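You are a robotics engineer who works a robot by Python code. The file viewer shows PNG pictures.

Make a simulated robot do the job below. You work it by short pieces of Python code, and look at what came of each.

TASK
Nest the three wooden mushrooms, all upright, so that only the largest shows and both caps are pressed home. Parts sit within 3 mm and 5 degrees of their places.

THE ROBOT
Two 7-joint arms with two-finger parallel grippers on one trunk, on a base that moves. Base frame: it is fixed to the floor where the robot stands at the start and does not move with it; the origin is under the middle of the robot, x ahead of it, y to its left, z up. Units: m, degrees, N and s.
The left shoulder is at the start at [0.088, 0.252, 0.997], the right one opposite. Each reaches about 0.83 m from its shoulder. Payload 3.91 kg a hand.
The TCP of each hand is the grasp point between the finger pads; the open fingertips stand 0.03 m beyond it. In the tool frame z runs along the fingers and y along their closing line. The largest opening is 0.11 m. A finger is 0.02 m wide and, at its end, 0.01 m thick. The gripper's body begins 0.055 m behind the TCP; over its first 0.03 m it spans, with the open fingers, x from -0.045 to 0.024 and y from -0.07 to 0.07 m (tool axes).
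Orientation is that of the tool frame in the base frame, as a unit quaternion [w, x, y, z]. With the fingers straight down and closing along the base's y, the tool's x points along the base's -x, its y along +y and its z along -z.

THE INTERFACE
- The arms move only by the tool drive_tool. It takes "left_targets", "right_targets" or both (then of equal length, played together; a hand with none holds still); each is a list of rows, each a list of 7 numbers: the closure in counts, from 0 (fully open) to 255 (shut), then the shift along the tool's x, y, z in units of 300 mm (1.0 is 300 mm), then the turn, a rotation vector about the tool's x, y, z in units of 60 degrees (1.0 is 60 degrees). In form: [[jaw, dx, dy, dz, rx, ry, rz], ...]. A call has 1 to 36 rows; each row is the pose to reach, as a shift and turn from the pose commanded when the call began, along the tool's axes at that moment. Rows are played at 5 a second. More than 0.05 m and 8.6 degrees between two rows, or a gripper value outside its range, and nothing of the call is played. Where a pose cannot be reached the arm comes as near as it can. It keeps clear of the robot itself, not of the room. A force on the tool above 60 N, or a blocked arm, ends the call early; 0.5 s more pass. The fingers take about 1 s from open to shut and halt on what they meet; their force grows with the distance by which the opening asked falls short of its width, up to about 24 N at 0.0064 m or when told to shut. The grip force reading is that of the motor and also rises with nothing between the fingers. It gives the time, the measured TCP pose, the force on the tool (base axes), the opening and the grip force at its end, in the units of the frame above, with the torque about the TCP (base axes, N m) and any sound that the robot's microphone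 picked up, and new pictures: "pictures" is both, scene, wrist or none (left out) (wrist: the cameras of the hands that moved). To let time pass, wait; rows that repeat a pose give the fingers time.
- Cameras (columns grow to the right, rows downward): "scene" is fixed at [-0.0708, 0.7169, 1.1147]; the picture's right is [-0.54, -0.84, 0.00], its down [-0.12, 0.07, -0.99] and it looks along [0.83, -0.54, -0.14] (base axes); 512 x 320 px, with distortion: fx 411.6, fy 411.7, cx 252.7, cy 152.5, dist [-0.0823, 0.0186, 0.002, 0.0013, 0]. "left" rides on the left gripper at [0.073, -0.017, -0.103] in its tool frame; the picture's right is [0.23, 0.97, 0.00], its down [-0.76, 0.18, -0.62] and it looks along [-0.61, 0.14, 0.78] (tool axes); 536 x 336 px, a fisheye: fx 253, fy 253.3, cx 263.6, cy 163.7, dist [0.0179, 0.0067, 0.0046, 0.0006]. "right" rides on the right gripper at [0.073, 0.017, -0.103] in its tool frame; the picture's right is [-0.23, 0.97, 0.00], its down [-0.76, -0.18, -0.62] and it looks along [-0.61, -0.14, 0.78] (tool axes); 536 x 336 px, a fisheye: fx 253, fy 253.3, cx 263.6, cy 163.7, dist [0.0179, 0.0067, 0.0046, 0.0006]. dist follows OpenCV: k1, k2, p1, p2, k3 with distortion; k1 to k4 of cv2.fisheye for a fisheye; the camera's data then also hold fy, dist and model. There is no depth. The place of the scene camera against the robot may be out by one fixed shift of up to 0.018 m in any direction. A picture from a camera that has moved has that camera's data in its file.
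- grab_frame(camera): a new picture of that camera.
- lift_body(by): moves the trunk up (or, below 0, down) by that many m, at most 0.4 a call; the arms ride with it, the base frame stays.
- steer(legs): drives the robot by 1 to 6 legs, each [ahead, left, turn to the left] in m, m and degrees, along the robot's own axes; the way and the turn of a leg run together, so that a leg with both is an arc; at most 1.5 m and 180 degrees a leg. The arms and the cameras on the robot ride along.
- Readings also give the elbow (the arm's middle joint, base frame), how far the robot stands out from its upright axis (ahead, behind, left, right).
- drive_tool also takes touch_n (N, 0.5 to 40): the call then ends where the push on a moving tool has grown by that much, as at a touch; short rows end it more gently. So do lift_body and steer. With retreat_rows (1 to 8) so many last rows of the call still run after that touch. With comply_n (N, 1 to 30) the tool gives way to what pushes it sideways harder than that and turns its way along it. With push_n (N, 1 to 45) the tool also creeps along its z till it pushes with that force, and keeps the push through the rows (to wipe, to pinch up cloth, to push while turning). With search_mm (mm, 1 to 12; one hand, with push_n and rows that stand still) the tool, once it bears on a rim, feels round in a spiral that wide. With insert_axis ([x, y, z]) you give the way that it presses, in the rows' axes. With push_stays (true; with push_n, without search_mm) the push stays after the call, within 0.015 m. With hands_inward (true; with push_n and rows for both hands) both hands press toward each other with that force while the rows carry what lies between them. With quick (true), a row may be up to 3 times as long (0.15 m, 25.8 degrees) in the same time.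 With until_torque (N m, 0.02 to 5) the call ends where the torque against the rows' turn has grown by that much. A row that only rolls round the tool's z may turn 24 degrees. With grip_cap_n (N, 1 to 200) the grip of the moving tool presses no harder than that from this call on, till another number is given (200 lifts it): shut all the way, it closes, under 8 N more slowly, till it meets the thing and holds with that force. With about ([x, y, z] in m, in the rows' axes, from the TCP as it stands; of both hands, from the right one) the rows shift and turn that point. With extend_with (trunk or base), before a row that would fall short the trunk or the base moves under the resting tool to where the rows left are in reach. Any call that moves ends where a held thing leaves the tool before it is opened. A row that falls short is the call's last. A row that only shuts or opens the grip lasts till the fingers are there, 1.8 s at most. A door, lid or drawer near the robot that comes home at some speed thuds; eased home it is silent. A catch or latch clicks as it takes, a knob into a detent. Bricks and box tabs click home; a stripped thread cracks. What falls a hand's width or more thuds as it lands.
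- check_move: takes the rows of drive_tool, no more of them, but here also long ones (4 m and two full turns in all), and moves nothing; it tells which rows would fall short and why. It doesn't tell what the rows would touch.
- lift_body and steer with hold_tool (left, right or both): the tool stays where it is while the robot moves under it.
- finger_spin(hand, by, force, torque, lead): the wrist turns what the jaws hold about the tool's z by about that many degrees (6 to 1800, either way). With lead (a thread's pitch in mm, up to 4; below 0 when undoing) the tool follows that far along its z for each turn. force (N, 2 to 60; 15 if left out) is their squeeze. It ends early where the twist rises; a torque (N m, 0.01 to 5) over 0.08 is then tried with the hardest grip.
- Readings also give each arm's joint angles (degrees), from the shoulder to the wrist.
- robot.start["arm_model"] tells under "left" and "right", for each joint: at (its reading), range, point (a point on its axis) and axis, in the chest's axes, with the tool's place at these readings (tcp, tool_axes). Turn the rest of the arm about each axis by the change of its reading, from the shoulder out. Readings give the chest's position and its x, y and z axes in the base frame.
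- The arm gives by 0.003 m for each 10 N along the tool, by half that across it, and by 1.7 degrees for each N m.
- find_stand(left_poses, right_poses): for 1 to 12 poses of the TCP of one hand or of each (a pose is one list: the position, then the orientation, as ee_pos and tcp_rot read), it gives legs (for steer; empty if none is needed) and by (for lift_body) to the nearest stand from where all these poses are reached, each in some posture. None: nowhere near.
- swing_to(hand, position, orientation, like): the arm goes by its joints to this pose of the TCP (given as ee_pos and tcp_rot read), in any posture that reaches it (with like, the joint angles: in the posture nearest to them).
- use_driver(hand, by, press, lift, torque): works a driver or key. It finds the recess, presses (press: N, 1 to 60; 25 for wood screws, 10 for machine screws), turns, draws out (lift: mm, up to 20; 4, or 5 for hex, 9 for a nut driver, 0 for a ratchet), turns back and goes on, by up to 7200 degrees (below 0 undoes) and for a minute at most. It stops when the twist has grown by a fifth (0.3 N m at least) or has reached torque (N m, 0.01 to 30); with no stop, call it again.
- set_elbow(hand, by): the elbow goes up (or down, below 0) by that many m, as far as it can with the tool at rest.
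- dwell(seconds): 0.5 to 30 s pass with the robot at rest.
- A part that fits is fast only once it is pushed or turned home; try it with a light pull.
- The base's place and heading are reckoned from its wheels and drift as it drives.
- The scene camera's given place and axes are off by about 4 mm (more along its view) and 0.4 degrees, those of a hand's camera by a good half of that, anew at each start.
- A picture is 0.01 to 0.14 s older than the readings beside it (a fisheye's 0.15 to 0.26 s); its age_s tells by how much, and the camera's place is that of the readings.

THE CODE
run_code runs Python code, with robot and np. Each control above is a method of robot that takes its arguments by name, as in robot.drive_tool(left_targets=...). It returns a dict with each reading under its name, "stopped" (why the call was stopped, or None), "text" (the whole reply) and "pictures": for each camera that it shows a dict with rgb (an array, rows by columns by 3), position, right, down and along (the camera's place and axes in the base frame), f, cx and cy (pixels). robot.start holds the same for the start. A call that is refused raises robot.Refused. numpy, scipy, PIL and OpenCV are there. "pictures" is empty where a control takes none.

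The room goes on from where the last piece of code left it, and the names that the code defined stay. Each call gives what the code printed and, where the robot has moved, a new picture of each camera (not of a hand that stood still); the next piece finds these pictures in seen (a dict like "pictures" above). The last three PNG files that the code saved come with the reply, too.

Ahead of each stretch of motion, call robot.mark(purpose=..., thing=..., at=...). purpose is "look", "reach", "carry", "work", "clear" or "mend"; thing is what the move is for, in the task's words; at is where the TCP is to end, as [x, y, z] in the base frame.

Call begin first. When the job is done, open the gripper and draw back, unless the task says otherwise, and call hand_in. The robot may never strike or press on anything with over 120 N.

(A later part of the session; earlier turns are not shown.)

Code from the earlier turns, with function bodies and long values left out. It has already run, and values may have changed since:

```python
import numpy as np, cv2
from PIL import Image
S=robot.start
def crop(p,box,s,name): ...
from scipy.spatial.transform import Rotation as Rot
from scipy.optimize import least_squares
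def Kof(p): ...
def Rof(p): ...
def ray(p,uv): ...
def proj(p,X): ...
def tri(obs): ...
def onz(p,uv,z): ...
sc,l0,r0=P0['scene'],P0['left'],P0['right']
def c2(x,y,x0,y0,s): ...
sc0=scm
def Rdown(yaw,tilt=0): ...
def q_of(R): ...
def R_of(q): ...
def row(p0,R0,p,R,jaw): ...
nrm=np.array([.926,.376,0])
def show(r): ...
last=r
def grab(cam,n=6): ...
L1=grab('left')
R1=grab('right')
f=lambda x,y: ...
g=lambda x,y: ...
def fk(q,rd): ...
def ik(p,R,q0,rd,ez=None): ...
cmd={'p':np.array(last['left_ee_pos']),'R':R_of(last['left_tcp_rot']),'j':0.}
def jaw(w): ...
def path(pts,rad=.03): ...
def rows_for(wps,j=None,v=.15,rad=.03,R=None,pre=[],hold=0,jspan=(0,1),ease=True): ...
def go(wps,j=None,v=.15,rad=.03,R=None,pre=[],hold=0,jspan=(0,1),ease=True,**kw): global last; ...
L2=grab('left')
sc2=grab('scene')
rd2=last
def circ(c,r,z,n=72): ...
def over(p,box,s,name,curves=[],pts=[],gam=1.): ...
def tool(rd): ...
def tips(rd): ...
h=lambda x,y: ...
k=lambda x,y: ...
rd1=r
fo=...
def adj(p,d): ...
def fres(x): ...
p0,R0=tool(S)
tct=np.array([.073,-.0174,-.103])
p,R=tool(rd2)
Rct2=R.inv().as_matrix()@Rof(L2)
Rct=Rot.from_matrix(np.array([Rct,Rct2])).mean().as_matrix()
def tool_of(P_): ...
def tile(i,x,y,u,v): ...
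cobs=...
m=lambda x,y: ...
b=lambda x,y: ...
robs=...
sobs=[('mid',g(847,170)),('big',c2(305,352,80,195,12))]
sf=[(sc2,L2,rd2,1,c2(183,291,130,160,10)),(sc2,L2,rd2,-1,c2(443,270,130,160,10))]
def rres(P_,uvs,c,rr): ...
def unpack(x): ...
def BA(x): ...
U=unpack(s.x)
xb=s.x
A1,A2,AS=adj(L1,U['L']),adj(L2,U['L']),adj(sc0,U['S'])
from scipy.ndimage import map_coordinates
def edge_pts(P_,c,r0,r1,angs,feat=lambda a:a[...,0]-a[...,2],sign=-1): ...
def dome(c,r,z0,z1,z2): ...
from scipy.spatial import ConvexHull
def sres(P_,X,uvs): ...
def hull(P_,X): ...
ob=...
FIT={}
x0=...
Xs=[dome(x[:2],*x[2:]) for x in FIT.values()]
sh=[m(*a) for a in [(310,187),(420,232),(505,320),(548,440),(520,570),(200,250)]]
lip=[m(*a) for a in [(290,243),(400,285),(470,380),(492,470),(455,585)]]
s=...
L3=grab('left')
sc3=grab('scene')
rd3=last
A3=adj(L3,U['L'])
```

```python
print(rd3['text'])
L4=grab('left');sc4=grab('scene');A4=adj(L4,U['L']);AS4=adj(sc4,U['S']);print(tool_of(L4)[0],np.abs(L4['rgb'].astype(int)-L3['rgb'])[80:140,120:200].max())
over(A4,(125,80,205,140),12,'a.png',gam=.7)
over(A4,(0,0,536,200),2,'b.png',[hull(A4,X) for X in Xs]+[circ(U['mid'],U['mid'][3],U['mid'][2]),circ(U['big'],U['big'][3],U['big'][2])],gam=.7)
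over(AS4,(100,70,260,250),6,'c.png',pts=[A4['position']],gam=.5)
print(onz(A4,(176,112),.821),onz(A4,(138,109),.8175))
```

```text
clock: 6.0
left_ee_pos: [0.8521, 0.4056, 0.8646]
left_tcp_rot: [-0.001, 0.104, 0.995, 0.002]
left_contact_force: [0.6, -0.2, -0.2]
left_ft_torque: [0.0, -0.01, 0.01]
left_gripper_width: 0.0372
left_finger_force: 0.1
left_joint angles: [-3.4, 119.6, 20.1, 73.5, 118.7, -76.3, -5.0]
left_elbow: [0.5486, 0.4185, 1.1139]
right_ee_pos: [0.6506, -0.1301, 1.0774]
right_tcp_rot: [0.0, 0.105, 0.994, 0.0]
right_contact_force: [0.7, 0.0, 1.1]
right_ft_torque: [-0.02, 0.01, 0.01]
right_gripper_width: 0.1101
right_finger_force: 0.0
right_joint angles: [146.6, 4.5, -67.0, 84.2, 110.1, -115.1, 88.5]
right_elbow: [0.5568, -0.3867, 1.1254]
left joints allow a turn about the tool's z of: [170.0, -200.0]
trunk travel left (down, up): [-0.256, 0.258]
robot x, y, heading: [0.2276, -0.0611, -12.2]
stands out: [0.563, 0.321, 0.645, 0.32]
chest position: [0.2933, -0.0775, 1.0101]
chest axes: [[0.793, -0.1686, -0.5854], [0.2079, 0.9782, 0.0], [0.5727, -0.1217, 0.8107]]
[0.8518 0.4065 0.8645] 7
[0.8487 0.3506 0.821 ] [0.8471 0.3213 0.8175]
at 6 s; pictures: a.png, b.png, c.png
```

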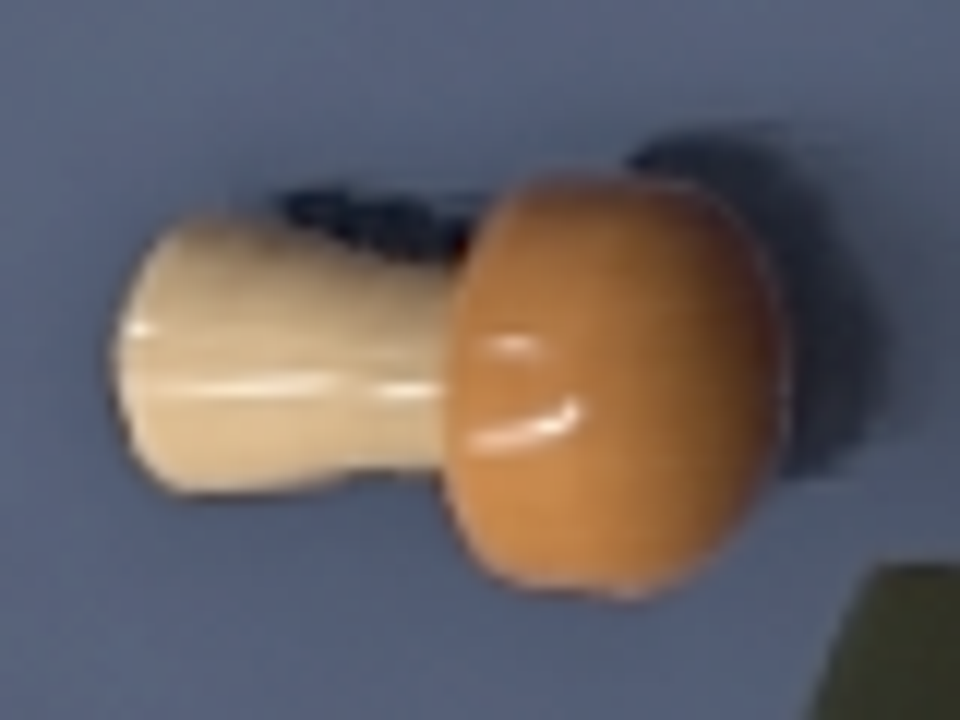

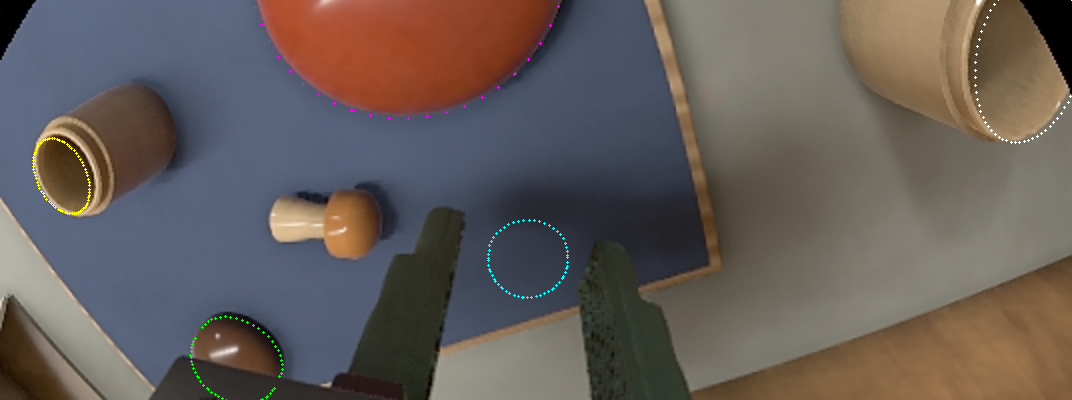

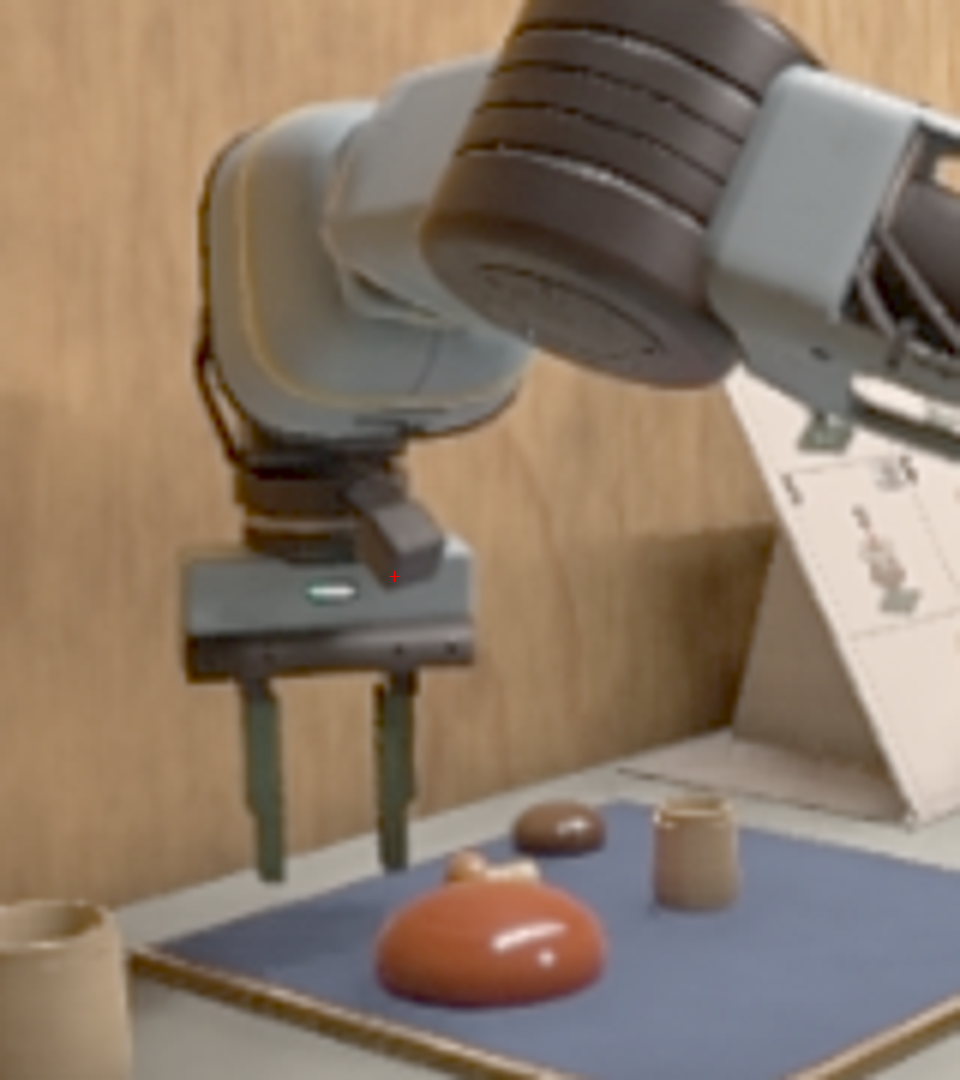

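```python
ims=[over(L4,(10,45,70,115),10,None,gam=.7),over(L4,(470,0,536,75),9,None,gam=.8),over(L4,(343,120,367,144),12,None,gam=.6)]
W_=Image.new('RGB',(600+594+288,700));W_.paste(ims[0],(0,0));W_.paste(ims[1],(600,0));W_.paste(ims[2],(1194,0));W_.save('a.png')
for uv in [(350,164),(440,137),(530,103),(250,201)]:
    X=onz(A2,uv,.80);print(X,X@nrm)
for uv in [(0,257),(60,238),(170,205)]:
    X=onz(AS,uv,.80);print(X,X@nrm)
print('card', tri([(A1,f(240,394)),(AS,(252,206.5))]), onz(A1,f(372,575),.80), tri([(AS,(212.5,114)),(R1,(514,258))]))
def Rt(yaw,tilt):  # tilt>0: camera side down
    return Rdown(yaw,tilt)
print(Rt(-90,40).as_matrix())
q=np.array(last['left_joint angles'])
for p,R in [([.85,.40,.90],Rt(-50,15)),([.849,.39,.875],Rt(-92,35)),([.849,.366,.842],Rt(-92,35)),([.849,.366,.90],Rt(-92,30)),([.83,.30,.92],Rt(-92,-10)),([.811,.245,.92],Rt(-92,-48)),([.811,.245,.88],Rt(-92,-48)),([.811,.245,.88],Rt(-110,-48)),([.811,.245,.88],Rt(-130,-48))]:
    q,c=ik(np.array(p),R,q,last,1.10);P=fk(q,last)[2];print(p,q.round(0),round(c,2),P[3],P[5],P[5]@nrm)
```

```text
[0.9468 0.5043 0.8   ] 1.0663798456604408
[0.9002 0.6226 0.8   ] 1.067678822374139
[0.8284 0.7805 0.8   ] 1.0605610456151924
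[1.0132 0.3812 0.8   ] 1.0816094327865227
[0.8372 0.7387 0.8   ] 1.0530237661481157
[0.8969 0.6167 0.8   ] 1.0624291424014827
[1.0369 0.2976 0.8   ] 1.072043747272123
card (array([0.891 , 0.1051, 0.8026]), [array([0.4, 0.3]), array([0.4, 0.1])]) [1.0403 0.1681 0.8   ] (array([1.0299, 0.1601, 1.0631]), [array([-0.1, -0.4]), array([-0.4, -0.5])])
[[-0.      1.      0.    ]
 [ 0.766   0.     -0.6428]
 [-0.6428  0.     -0.766 ]]
[0.85, 0.4, 0.9] [  7. 111.  20.  77. 121. -74. -45.] 0.0 [0.5104 0.4471 1.1   ] [0.8184 0.4377 1.0835] 0.9224452546561249
[0.849, 0.39, 0.875] [ -10.  121.   12.   56.  164.  -85. -111.] 0.18 [0.5642 0.4118 1.0983] [0.8526 0.4987 1.0308] 0.9770434011283529
[0.849, 0.366, 0.842] [ -12.  120.   12.   62.  164.  -78. -110.] 1.92 [0.5653 0.4126 1.0941] [0.8522 0.4742 0.9983] 0.9674109042828535
[0.849, 0.366, 0.9] [ -6. 117.  24.  63. 148. -84. -98.] 0.0 [0.548  0.4237 1.1   ] [0.8524 0.461  1.0645] 0.9626016437871876
[0.83, 0.3, 0.92] [-12. 117.  51.  91.  99. -95. -58.] 0.01 [0.5585 0.4157 1.1   ] [0.8289 0.267  1.1071] 0.8679541206494604
[0.811, 0.245, 0.92] [ -22.  133.   54.  102.   81. -115.  -37.] 8.99 [0.6206 0.3427 1.1132] [0.8058 0.1048 1.0469] 0.7856065527517715
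[0.811, 0.245, 0.88] [ -26.  134.   52.  102.   80. -111.  -34.] 0.0 [0.6287 0.3388 1.1   ] [0.8061 0.1039 1.0071] 0.7855107537846235
[0.811, 0.245, 0.88] [ -23.  128.   51.  113.   70. -106.  -45.] 0.0 [0.6104 0.3642 1.1   ] [0.7627 0.1123 1.0071] 0.7485151175690858
[0.811, 0.245, 0.88] [-17. 122.  46. 123.  59. -96. -58.] 0.0 [0.5811 0.3962 1.1   ] [0.7203 0.1368 1.0071] 0.7183988539419828
at 6 s; pictures: a.png
```

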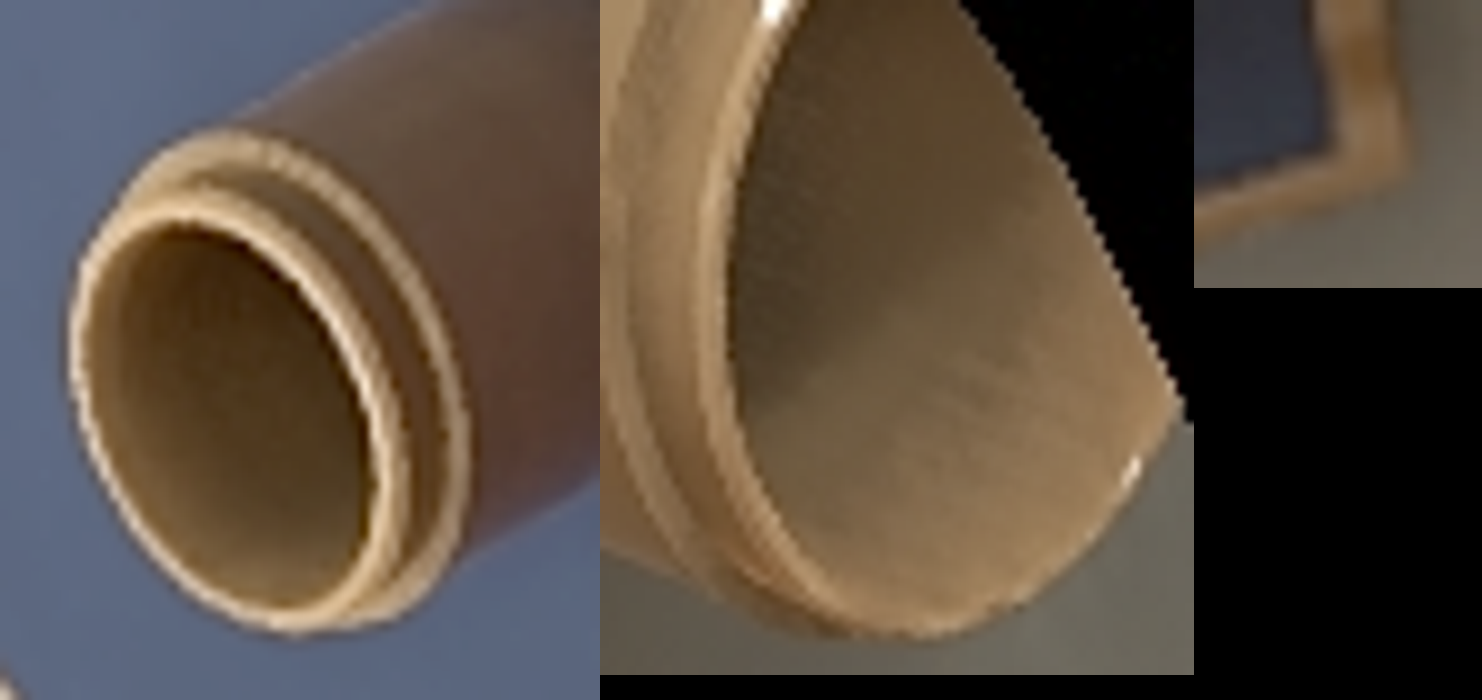

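```python
m4=lambda x,y:c2(x,y,10,45,10); b4=lambda x,y:c2(x-600,y,470,0,9)
robs+= [('L',L4,'mid',[m4(*a) for a in [(90,340),(112,255),(180,221),(260,250),(330,340),(370,470),(355,565),(285,608),(195,565),(120,460)]]),
('L',L4,'big',[b4(*a) for a in [(800,20),(745,150),(727,310),(755,470),(830,590),(930,628),(1030,590),(1125,470)]])]
cobs+=[('L',L4,2,c2(1336-1194,148,343,120,12))]
fo+=[(L4,rd3,-1,1,c2(297,391,190,50,7)),(L4,rd3,1,1,c2(754,491,190,50,7)),(L4,rd3,1,-1,c2(693,670,190,50,7))]
sf+=[(sc3,L4,rd3,1,c2(184,447,130,180,12)),(sc3,L4,rd3,-1,c2(425,423,130,180,12))]
s=least_squares(BA,xb,x_scale=.001);U=unpack(s.x);xb=s.x;print(U,s.fun.round(1))
A1,A2,A4,AS,AS4=adj(L1,U['L']),adj(L2,U['L']),adj(L4,U['L']),adj(sc0,U['S']),adj(sc4,U['S'])
def mush(base,axis,sh):
    rb,rc,z0,z1,z2=sh
    Rm=Rot.align_vectors([axis],[[0,0,1]])[0]
    cap=dome([0,0],rc,z0,z1,z2);st=np.vstack([circ([0,0],rb-.0007,0,48),circ([0,0],rb,.003,48),circ([0,0],rb*.73,.02,48)])
    return base+Rm.apply(cap),base+Rm.apply(st)
n4=lambda x,y:c2(x,y,125,80,12)
capL=[n4(*a) for a in [(442,430),(455,290),(500,200),(570,172),(680,180),(755,245),(786,370),(770,470),(710,560),(630,599),(520,590),(465,535)]]
stL=[n4(*a) for a in [(112,360),(140,265),(210,212),(135,455),(200,495)]]
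capS=[c2(*a,130,180,12) for a in [(529,430),(540,395),(570,378),(600,388)]];stS=[c2(*a,130,180,12) for a in [(690,396),(715,410),(722,435)]]
def lie(x):
    yaw,el=x[3:5];return x[:3],np.array([np.cos(el)*np.cos(yaw),np.cos(el)*np.sin(yaw),np.sin(el)])
def rs(x):
    bse,ax=lie(x);cap,st=mush(bse,ax,x[5:10]);cap0,st0=mush(np.r_[x[10:12],U['zm']],[0,1e-9,1],x[5:10])
    return np.r_[sres(A4,cap,capL),sres(A4,st,stL),sres(AS4,cap,capS),sres(AS4,st,stS),(cap[:,2].min()-U['zm'])/.001,(st[:,2].min()-U['zm'])/.001,
      .5*sres(A2,cap0,ob['small'][0][1]),sres(AS,cap0,ob['small'][2][1]),sres(A2,st0,[c2(*a,180,70,6) for a in [(527,115),(545,80),(582,68),(620,82),(635,110)]])]
s=least_squares(rs,[.847,.321,.8175,1.52,.14,.0075,.011,.024,.031,.039,.851,.408],x_scale=[.001]*3+[.03]*2+[.001]*7,diff_step=1e-5);xl=s.x;print(xl,np.degrees(xl[3:5]),s.fun.round(1))
bse,ax=lie(xl);SH=xl[5:10];cap,st=mush(bse,ax,SH)
over(A4,(125,80,205,140),12,'a.png',[hull(A4,cap),hull(A4,st)],gam=.7)
```

```text
{'L': array([ 0.0016, -0.0003,  0.0002,  0.0079,  0.0004, -0.0034]), 'S': array([-0.0015, -0.0017, -0.0148,  0.0022, -0.0022, -0.0067]), 'fw': np.float64(0.009479911256077991), 'fg': np.float64(0.0012233575697199524), 'zm': np.float64(0.8080138188386783), 'C': array([[0.6023, 0.3682],
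       [0.7087, 0.1079],
       [0.8695, 0.4779],
       [0.9771, 0.2176]]), 'mid': array([0.8102, 0.2628, 0.8504, 0.0129]), 'big': array([0.7668, 0.5443, 0.8551, 0.0241])} [-0.   0.4  0.4 -1.1 -0.4 -0.2  0.5  0.5  0.5 -0.8 -0.1 -0.4 -1.1  0.4
 -0.7  0.5  0.5 -0.1  0.1  0.1  0.2 -0.1 -0.2 -0.1 -0.4  0.7 -1.5 -1.6
  0.3 -0.5  0.1 -0.6 -0.3  0.2 -0.1  1.1  1.1  1.4  0.9  0.6 -0.5 -1.1
 -1.1 -0.7  0.2  0.6  0.5  0.6 -1.4 -0.9 -1.1 -0.5  1.2  0.2  1.1  1.4
  1.6  0.6 -0.1 -1.2 -1.1  0.2 -0.  -0.5  0.6  0.6 -1.3 -1.8 -0.   0.
 -0.1  0.7  0.6  0.7 -0.   0.1  0.5  0.3 -0.8 -1.2  0.7  1.1  0.5 -0.3
 -0.2  0.3  0.  -2.1  1.4  0.7 -0.2  1.2  0.4 -0.8 -1.4 -0.3  0.5 -1.
 -0.4 -0.3  0.6 -0.1  0.1  2.   0.1 -0.8 -0.2 -0.2 -1.5  0.3 -0.3 -1.
 -0.5  1.7]
[0.8483 0.3205 0.8151 1.579  0.2185 0.0084 0.0118 0.0264 0.0307 0.0392
 0.8509 0.4078] [90.4714 12.5173] [-0.1  0.3  0.4 -0.3  0.1  0.  -0.4 -0.2  0.   0.2  0.1  0.1 -0.5 -0.5
  0.5 -0.4 -0.2  0.2  0.7  0.7  0.   1.3  0.6 -0.1  1.3 -0.5 -0.1  0.1
 -0.1 -0.  -0.3 -0.1 -0.1 -0.1  0.   0.  -0.1  0.   0.   0.1 -0.   0.
 -0.   0.  -0.  -0.  -0.1 -0.1 -0.1 -0.1 -0.2 -0.2 -0.3 -1.4 -2.  -1.1
 -0.7  0.1  0.3  0.2  0.3  0.4  0.  -0.1 -0.2 -0.9 -0.2  1.   0.1  0.2
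 -0.1  0.4  0.3]
at 6 s; pictures: a.png
```

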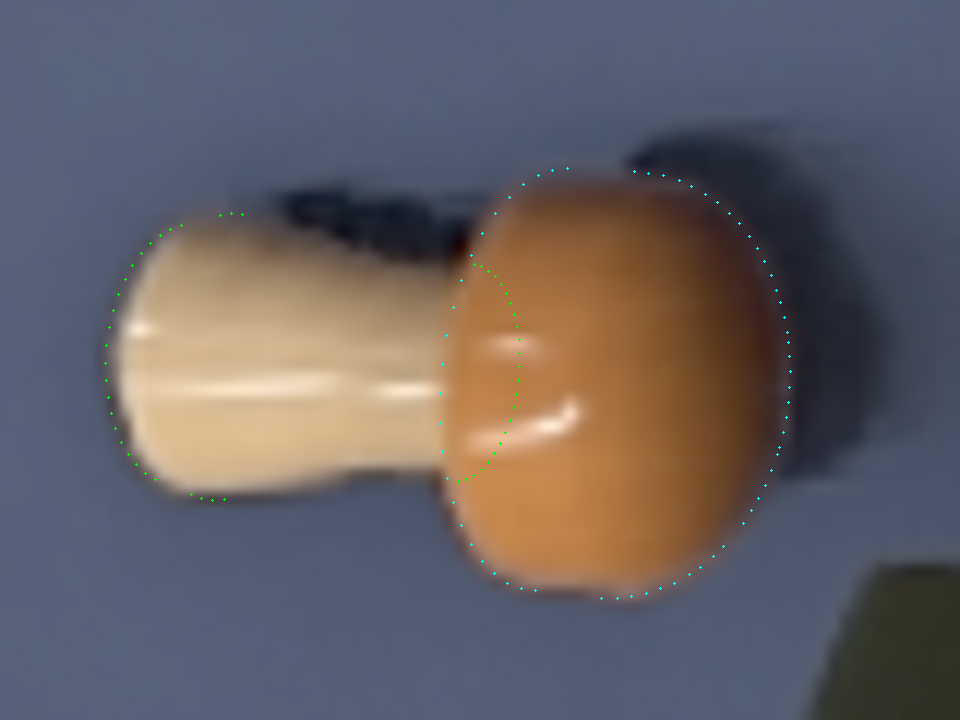

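```python
G=np.array([.848,.349,.8208]);gt=np.array([-.004,0,.026])
Rg=Rt(-90,28);pg=G-Rg.apply(gt);print(pg)
cmd['p']=np.array([.8512,.4078,.8645])
for yi in (-120,-135,-150):
    Ri=Rt(yi,-54);pi_=np.array([.8105,.2635,.859])-Ri.apply(gt)
    seq=[([.851,.385,.895],Rt(-50,14)),(pg+[0,0,.038],Rg),(pg,Rg),(pg+[0,0,.05],Rg),([.83,.3,.93],Rt((yi-90)/2,-13)),(pi_+[0,0,.04],Ri),(pi_,Ri),(pi_+[0,0,.04],Ri),([.917,.278,.89],Rt(-60,0)),([.917,.278,.84],Rt(-60,0))]
    print(yi,robot.check_move(left_targets=[row(cmd['p'],cmd['R'],p,R,170) for p,R in seq])['text'])
```

```text
[0.848  0.3647 0.8419]
-120 every row is in reach
-135 every row is in reach
-150 every row is in reach
at 6 s; pictures: scene
```

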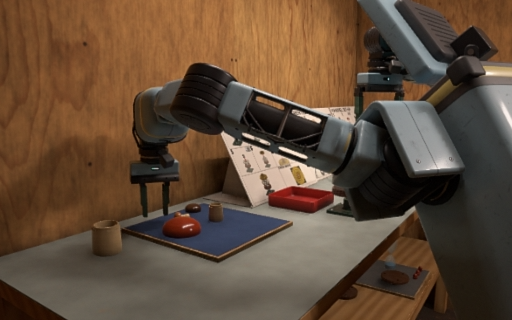

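```python
def rows_for(wps,j=None,v=.15,rad=.03,R=None,pre=[],hold=0,jspan=(0,1),ease=True,rspan=(0,1),n=None):
    R=cmd['R'] if R is None else R
    P=path([cmd['p']]+list(wps),rad);s=np.r_[0,np.cumsum(np.linalg.norm(np.diff(P,axis=0),axis=1))]
    n=n or max(2,int(np.ceil(s[-1]/v/.2)));rows=[];j0=cmd['j']
    for jj in pre: rows.append(row(cmd['p'],cmd['R'],cmd['p'],cmd['R'],jj));j0=jj
    j=j0 if j is None else j
    dr=(cmd['R'].inv()*R).as_rotvec()
    while True:
        t=np.arange(n+1)/n;u=(.35*t+.65*(3*t*t-2*t**3)) if ease else t
        ur=np.clip((u-rspan[0])/(rspan[1]-rspan[0]),0,1)
        if np.diff(ur).max()*np.degrees(np.linalg.norm(dr))<7.5 and np.diff(u).max()*s[-1]<.048:break
        n+=1
    for i in range(1,n+1):
        p=[np.interp(u[i]*s[-1],s,P[:,k]) for k in range(3)]
        w=np.clip((u[i]-jspan[0])/(jspan[1]-jspan[0]),0,1)
        rows.append(row(cmd['p'],cmd['R'],p,cmd['R']*Rot.from_rotvec(dr*ur[i]),j0+(j-j0)*w))
    return rows+[rows[-1]]*hold,R,j
def go(wps,j=None,v=.15,rad=.03,R=None,pre=[],hold=0,jspan=(0,1),ease=True,rspan=(0,1),n=None,**kw):
    global last
    rows,R,j=rows_for(wps,j,v,rad,R,pre,hold,jspan,ease,rspan,n)
    r=robot.drive_tool(left_targets=rows,**kw);last=r
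    cmd.update(p=np.array(wps[-1],float),R=R,j=j)
    if r['stopped'] or 'push_n' in kw: cmd['p']=np.array(r['left_ee_pos'])
    print('\n'.join(l for l in r['text'].split('\n') if not l.startswith(('right','stands','chest axes','trunk','left joints allow'))));return r
def look():
    L=grab('left');s_=grab('scene');p,R=tool_of(L)
    print('tool',p,'minus cmd',p-cmd['p'],'rot err',np.degrees((R*cmd['R'].inv()).as_rotvec()).round(2))
    return L,s_,last
robot.mark(purpose='mend',thing='smallest mushroom',at=list(map(float,pg)))
go([[.851,.40,.90],pg+[0,0,.032]],R=Rg,v=.05,rad=.03,rspan=(.1,1))
L5,sc5,rd5=look();A5=adj(L5,U['L'])
over(A5,(170,30,370,190),6,'a.png',[hull(A5,cap),hull(A5,st),circ(U['mid'],U['mid'][3],U['mid'][2])],pts=tips(rd5),gam=.7)
over(adj(sc5,U['S']),(140,170,230,245),10,'b.png',pts=tips(rd5),gam=.7)
```

```text
clock: 9.6
left_ee_pos: [0.8489, 0.3636, 0.8737]
left_tcp_rot: [0.172, 0.685, 0.687, -0.173]
left_contact_force: [0.1, 0.2, 0.3]
left_ft_torque: [0.02, -0.07, 0.03]
left_gripper_width: 0.0372
left_finger_force: 0.1
left_joint angles: [-14.0, 110.8, 38.7, 66.9, 135.7, -83.1, -90.6]
left_elbow: [0.5423, 0.4388, 1.0691]
robot x, y, heading: [0.2276, -0.0611, -12.2]
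chest position: [0.2934, -0.0775, 1.0101]
tool [0.8488 0.365  0.8739] minus cmd [0.0008 0.0003 0.    ] rot err [-0.28  0.14  0.36]
at 10 s; pictures: scene, left, a.png, b.png
```

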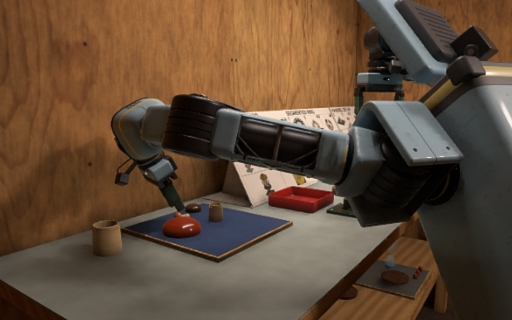

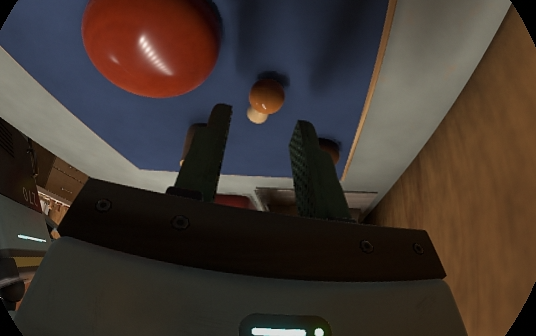

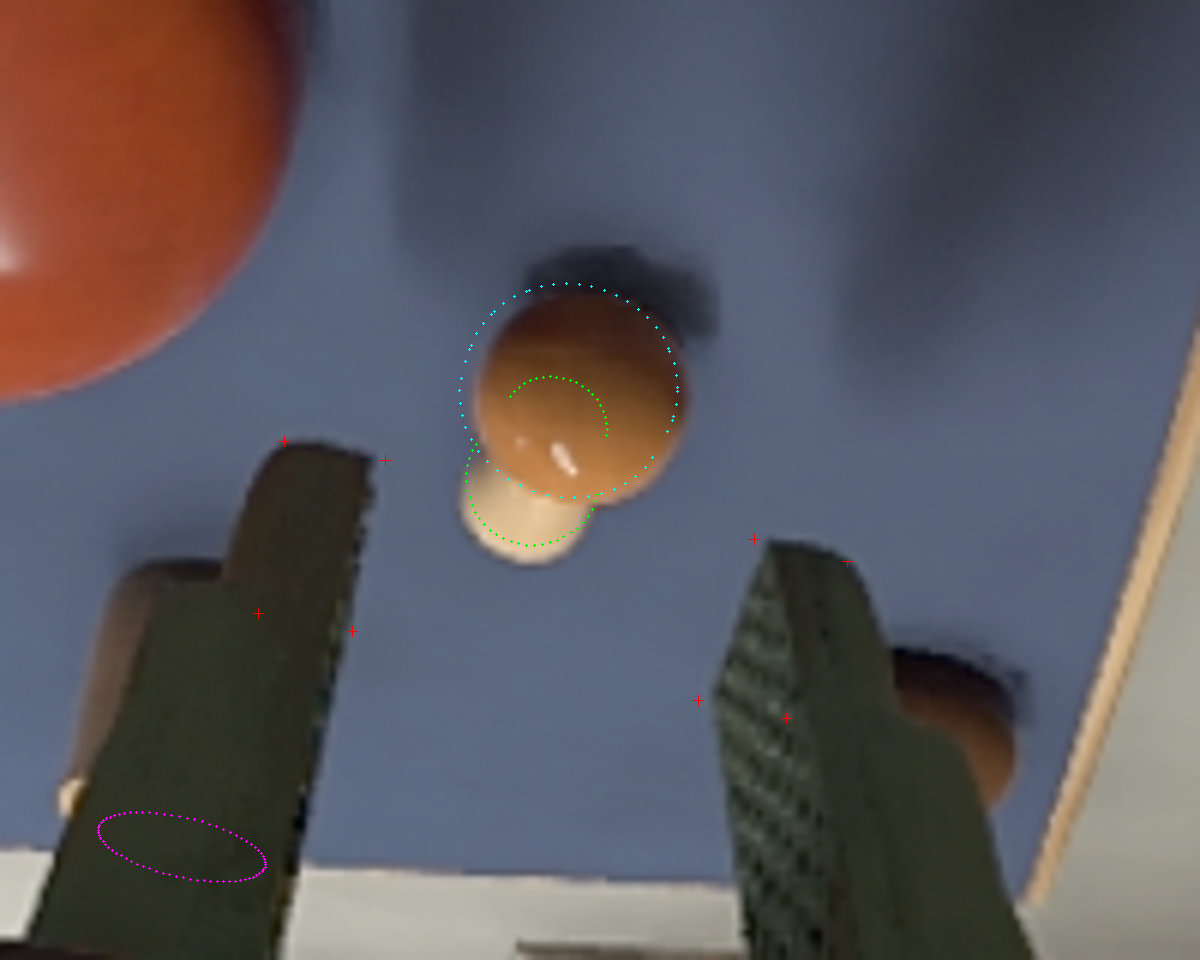

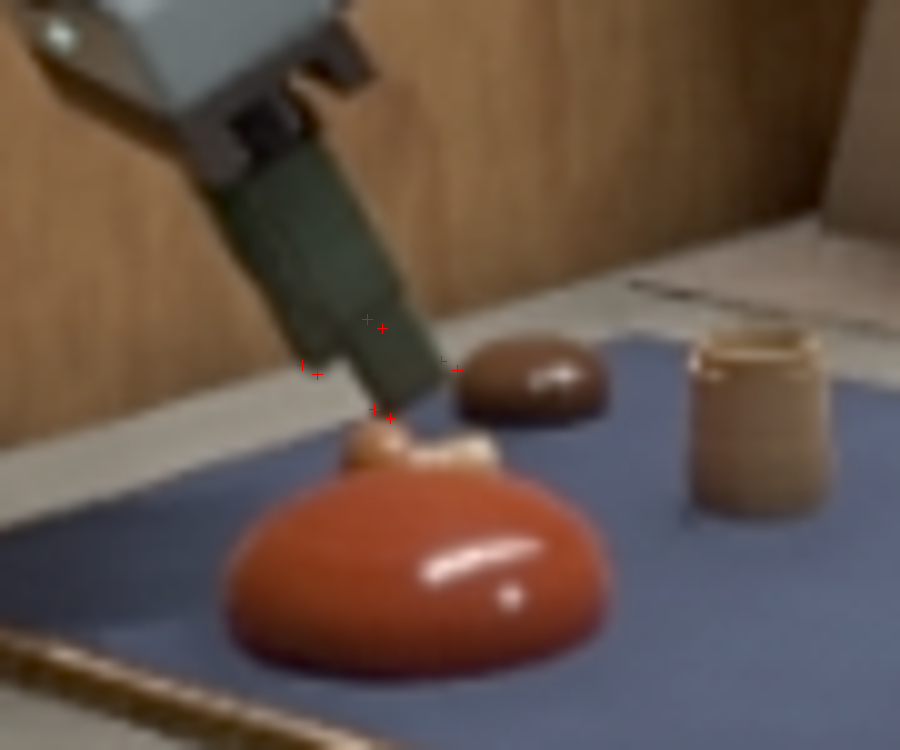

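```python
n5=lambda x,y:c2(x,y,170,30,6)
cap5=[n5(*a) for a in [(476,400),(505,325),(583,291),(660,322),(689,398),(660,475),(590,506),(505,470)]]
st5=[n5(*a) for a in [(461,500),(478,542),(528,564),(575,545)]]
red5=edge_pts(L5,(152,35),55,78,np.arange(10,200,10))
fo+=[(L5,rd5,-1,1,n5(374,458)),(L5,rd5,1,1,n5(768,540)),(L5,rd5,1,-1,n5(715,693))]
def line_res(P_,A,B,uvs):
    n=np.cross(A-P_['position'],B-P_['position']);n/=np.linalg.norm(n);return np.atleast_2d(ray(P_,uvs))@n*P_['f']
e5=[n5(1027,900),n5(1100,640),n5(1197,322)]
def BA2(x):
    U=unpack(x);y=x[31:43];z=x[43:49];d=x[49:55]
    A1,A2,A4,AS,AS4=adj(L1,U['L']),adj(L2,U['L']),adj(L4,U['L']),adj(sc0,U['S']),adj(sc4,U['S']);A5=adj(L5,U['L']+d)
    bse,ax=lie(y);cap,st=mush(bse,ax,y[5:10]);cap0,st0=mush(np.r_[y[10:12],U['zm']],[0,1e-9,1],y[5:10]);X=dome(z[:2],*z[2:])
    return np.r_[BA(x),sres(A4,cap,capL),sres(A4,st,stL),sres(AS4,cap,capS),sres(AS4,st,stS),(cap[:,2].min()-U['zm'])/.0005,(st[:,2].min()-U['zm'])/.0005,
      .5*sres(A2,cap0,ob['small'][0][1]),.5*sres(AS,cap0,ob['small'][2][1][4:]),sres(A2,st0,[c2(*a,180,70,6) for a in [(527,115),(545,80),(582,68),(620,82),(635,110)]]),
      1.5*sres(A5,cap,cap5),1.5*sres(A5,st,st5),.7*sres(A5,X,red5),.7*sres(A2,X,ob['red'][0][1]),.5*sres(A1,X,ob['red'][1][1]),.5*sres(AS,X,ob['red'][2][1]),(z[3]-U['zm'])/.0002,
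      line_res(A5,np.r_[U['C'][2],U['zm']],np.r_[U['C'][3],U['zm']],e5),d[:3]/.0007,d[3:]/.003]
xs=np.r_[[.001]*34,.03,.03,[.001]*19]
s=least_squares(BA2,np.r_[xb,xl,FIT['red'],np.zeros(6)],x_scale=xs,max_nfev=25);x2=s.x;U=unpack(x2);print(U,x2[31:43],np.degrees(x2[34:36]),x2[43:],s.cost,len(s.fun))
bse,ax=lie(x2[31:43]);SH=x2[36:41];print('G',bse+ax*(SH[2]+SH[3])/2)
```

```text
{'L': array([ 0.0013, -0.0001,  0.0002,  0.0091,  0.0018, -0.0027]), 'S': array([-0.002 , -0.0032, -0.0145,  0.0006, -0.0018, -0.0075]), 'fw': np.float64(0.009439774718411413), 'fg': np.float64(0.0011955775523842707), 'zm': np.float64(0.8088601439368285), 'C': array([[0.6017, 0.3685],
       [0.7079, 0.1088],
       [0.8691, 0.4777],
       [0.9748, 0.2186]]), 'mid': array([0.8102, 0.263 , 0.8504, 0.0129]), 'big': array([0.7667, 0.5445, 0.8551, 0.0242])} [0.847  0.3218 0.8175 1.5005 0.1194 0.0089 0.0116 0.0231 0.029  0.0374
 0.8513 0.408 ] [85.9722  6.8427] [ 0.7693  0.373   0.0437  0.8089  0.8189  0.8415 -0.0008 -0.0007  0.0003
  0.0008  0.001  -0.0023] 52.913767748784664 296
G [0.8488 0.3476 0.8206]
at 10 s; pictures: none, as the robot has not moved
```

```python
G=np.array([.8485,.348,.8208]);Rg=Rt(-93.5,28);pg=G-Rg.apply(gt)
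go([pg],R=Rg,n=7,ease=False,touch_n=3)
L6,sc6,rd6=look();A6=adj(L6,U['L']);cap,st=mush(bse,ax,SH)
over(A6,(170,50,370,210),6,'a.png',[hull(A6,cap),hull(A6,st)],pts=tips(rd6),gam=.7)
over(adj(sc6,U['S']),(140,170,230,245),10,'b.png',pts=tips(rd6),gam=.7)
```

```text
clock: 11.4
left_ee_pos: [0.8495, 0.3631, 0.8426]
left_tcp_rot: [0.166, 0.706, 0.665, -0.178]
left_contact_force: [-0.8, 0.4, 1.3]
left_ft_torque: [0.03, -0.02, -0.02]
left_gripper_width: 0.0369
left_finger_force: 0.2
left_joint angles: [-19.7, 112.0, 39.1, 65.3, 137.7, -81.2, -96.7]
left_elbow: [0.5537, 0.434, 1.0604]
robot x, y, heading: [0.2276, -0.061, -12.2]
chest position: [0.2931, -0.0775, 1.0101]
tool [0.8503 0.3626 0.8424] minus cmd [ 0.0009 -0.0011  0.0005] rot err [-0.31  0.17 -0.05]
at 11 s; pictures: scene, left, a.png, b.png
```

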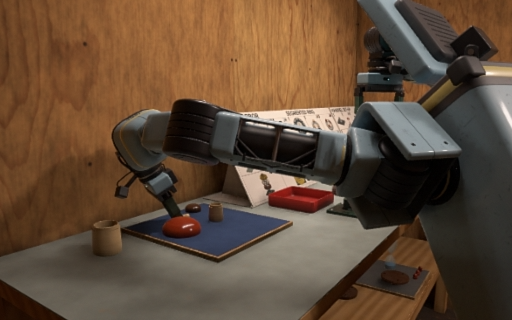

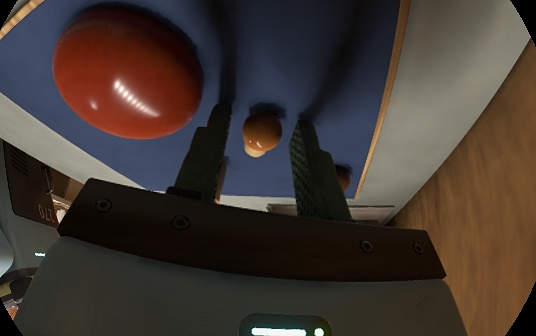

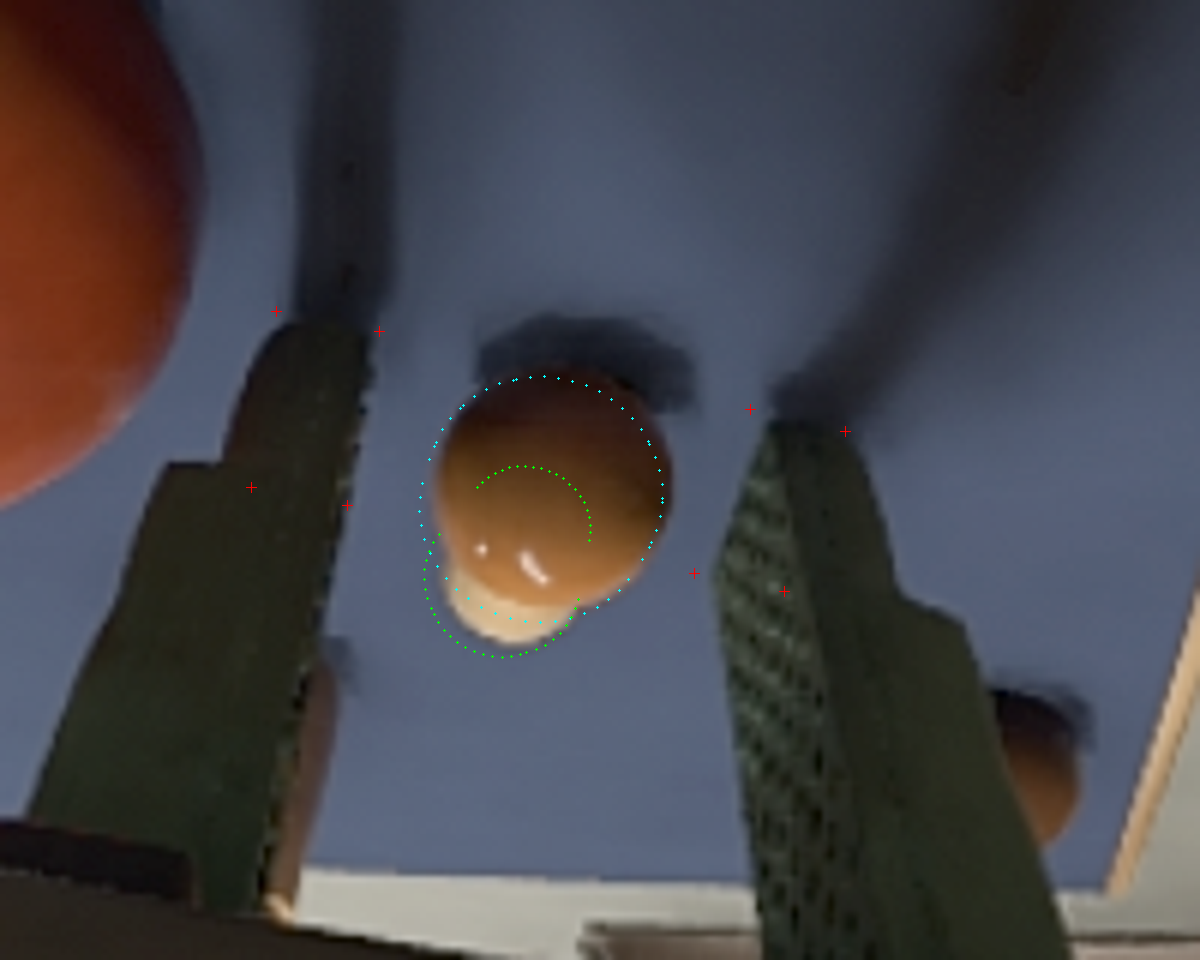

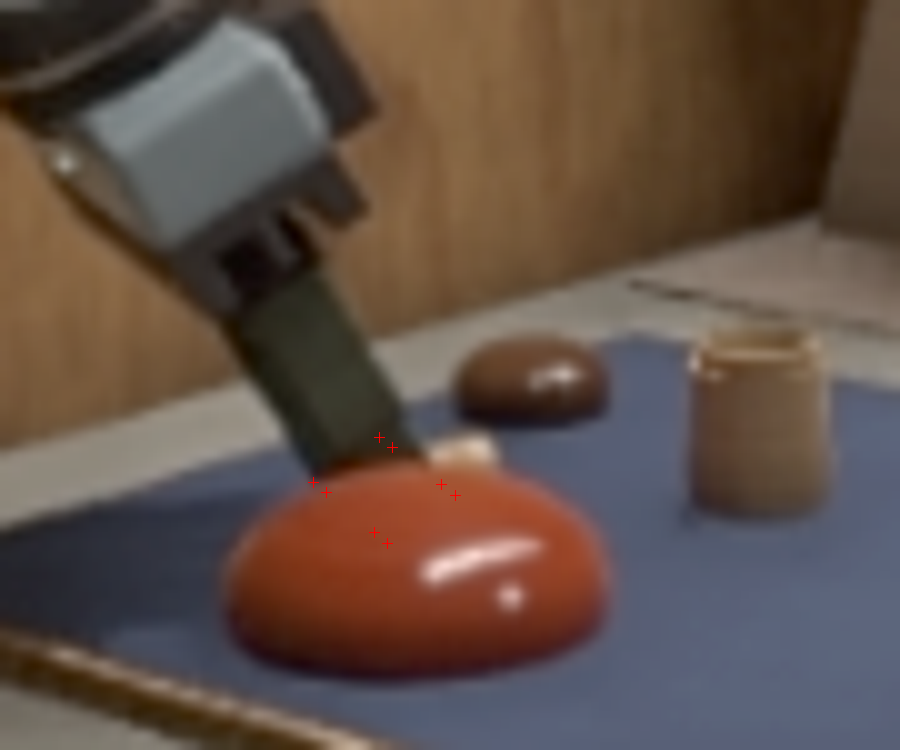

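```python
go([pg+[0,0,-.0012]],j=255,n=2,hold=3,jspan=(.5,1),ease=False,grip_cap_n=7)
L7,sc7,rd7=look();A7=adj(L7,U['L'])
over(A7,(200,80,330,180),9,'a.png',[hull(A7,cap),hull(A7,st)],pts=tips(rd7),gam=.6)
```

```text
clock: 13.4
left_ee_pos: [0.8492, 0.363, 0.8426]
left_tcp_rot: [0.167, 0.706, 0.665, -0.176]
left_contact_force: [-1.1, -0.6, 4.1]
left_mean force: [0.41, 0.61, 4.79]
left_ft_torque: [0.02, 0.02, 0.02]
left_gripper_width: 0.0222
left_finger_force: 6.5
left_joint angles: [-19.4, 111.8, 39.1, 65.6, 137.4, -80.9, -96.4]
left_elbow: [0.5509, 0.4347, 1.0591]
robot x, y, heading: [0.2276, -0.0611, -12.2]
chest position: [0.293, -0.0777, 1.0101]
tool [0.8498 0.3618 0.8423] minus cmd [ 0.0003 -0.0019  0.0016] rot err [-0.09 -0.02  0.09]
at 13 s; pictures: scene, left, a.png
```

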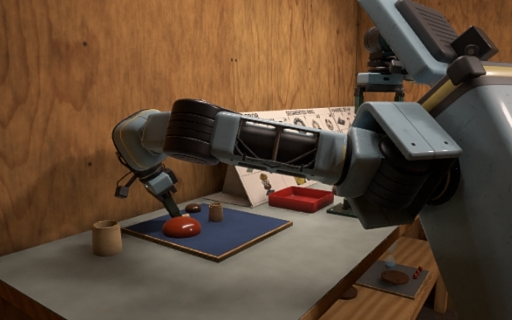

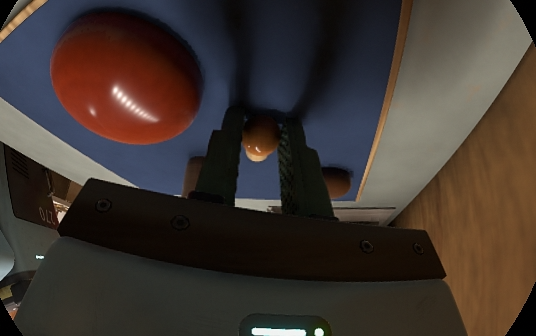

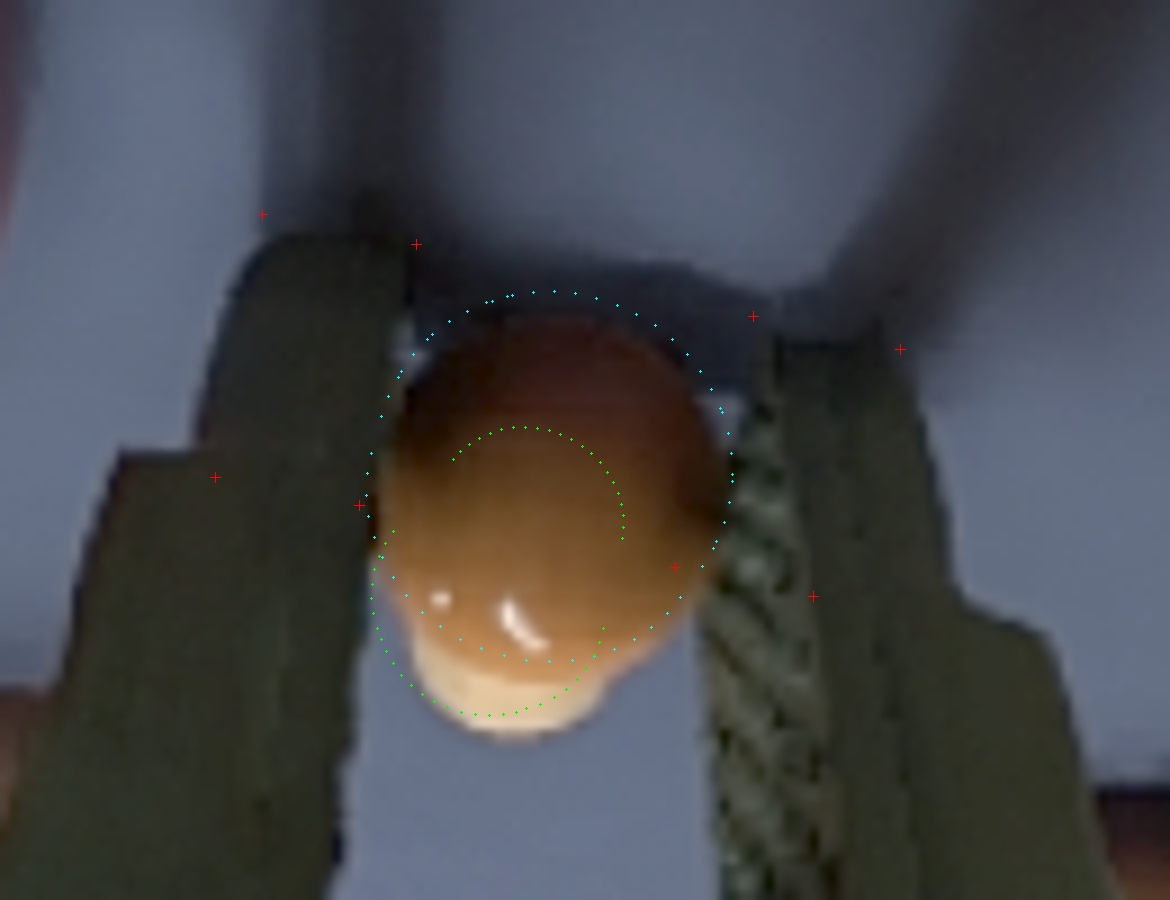

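```python
gt=np.array([-.003,0,.026]);Ri=Rt(-120,-55);MID=np.array([.8105,.2635])
ph=np.r_[MID,.892]-Ri.apply(gt);print(ph)
wp=[[.848,.358,.925],ph+[0.004,0.012,.03],ph]
rows,_,_=rows_for(wp,R=Ri,v=.08,rad=.04,rspan=(.1,.9));print(len(rows),robot.check_move(left_targets=rows)['text'])
robot.mark(purpose='carry',thing='smallest mushroom',at=list(map(float,ph-[0,0,.032])))
go(wp,R=Ri,v=.08,rad=.04,rspan=(.1,.9))
L8,sc8,rd8=look();A8=adj(L8,U['L'])
over(A8,(200,40,330,180),7,'a.png',[circ(U['mid'],U['mid'][3],U['mid'][2])],gam=.7)
over(adj(sc8,U['S']),(185,165,255,230),14,'b.png',pts=tips(rd8),gam=.7)
```

```text
[0.8007 0.2465 0.9094]
20 every row is in reach
clock: 17.8
left_ee_pos: [0.8015, 0.2453, 0.91]
left_tcp_rot: [-0.231, 0.769, 0.442, 0.399]
left_contact_force: [-0.2, 0.2, 0.1]
left_ft_torque: [0.0, 0.01, -0.02]
left_gripper_width: 0.0222
left_finger_force: 6.5
left_joint angles: [-4.2, 137.0, 30.3, 121.3, 70.4, -94.6, -44.0]
left_elbow: [0.5868, 0.3421, 1.176]
robot x, y, heading: [0.2276, -0.0611, -12.2]
chest position: [0.2933, -0.0775, 1.0101]
tool [0.8013 0.2453 0.9107] minus cmd [ 0.0006 -0.0013  0.0014] rot err [-0.13  0.18 -0.07]
at 18 s; pictures: scene, left, a.png, b.png
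```

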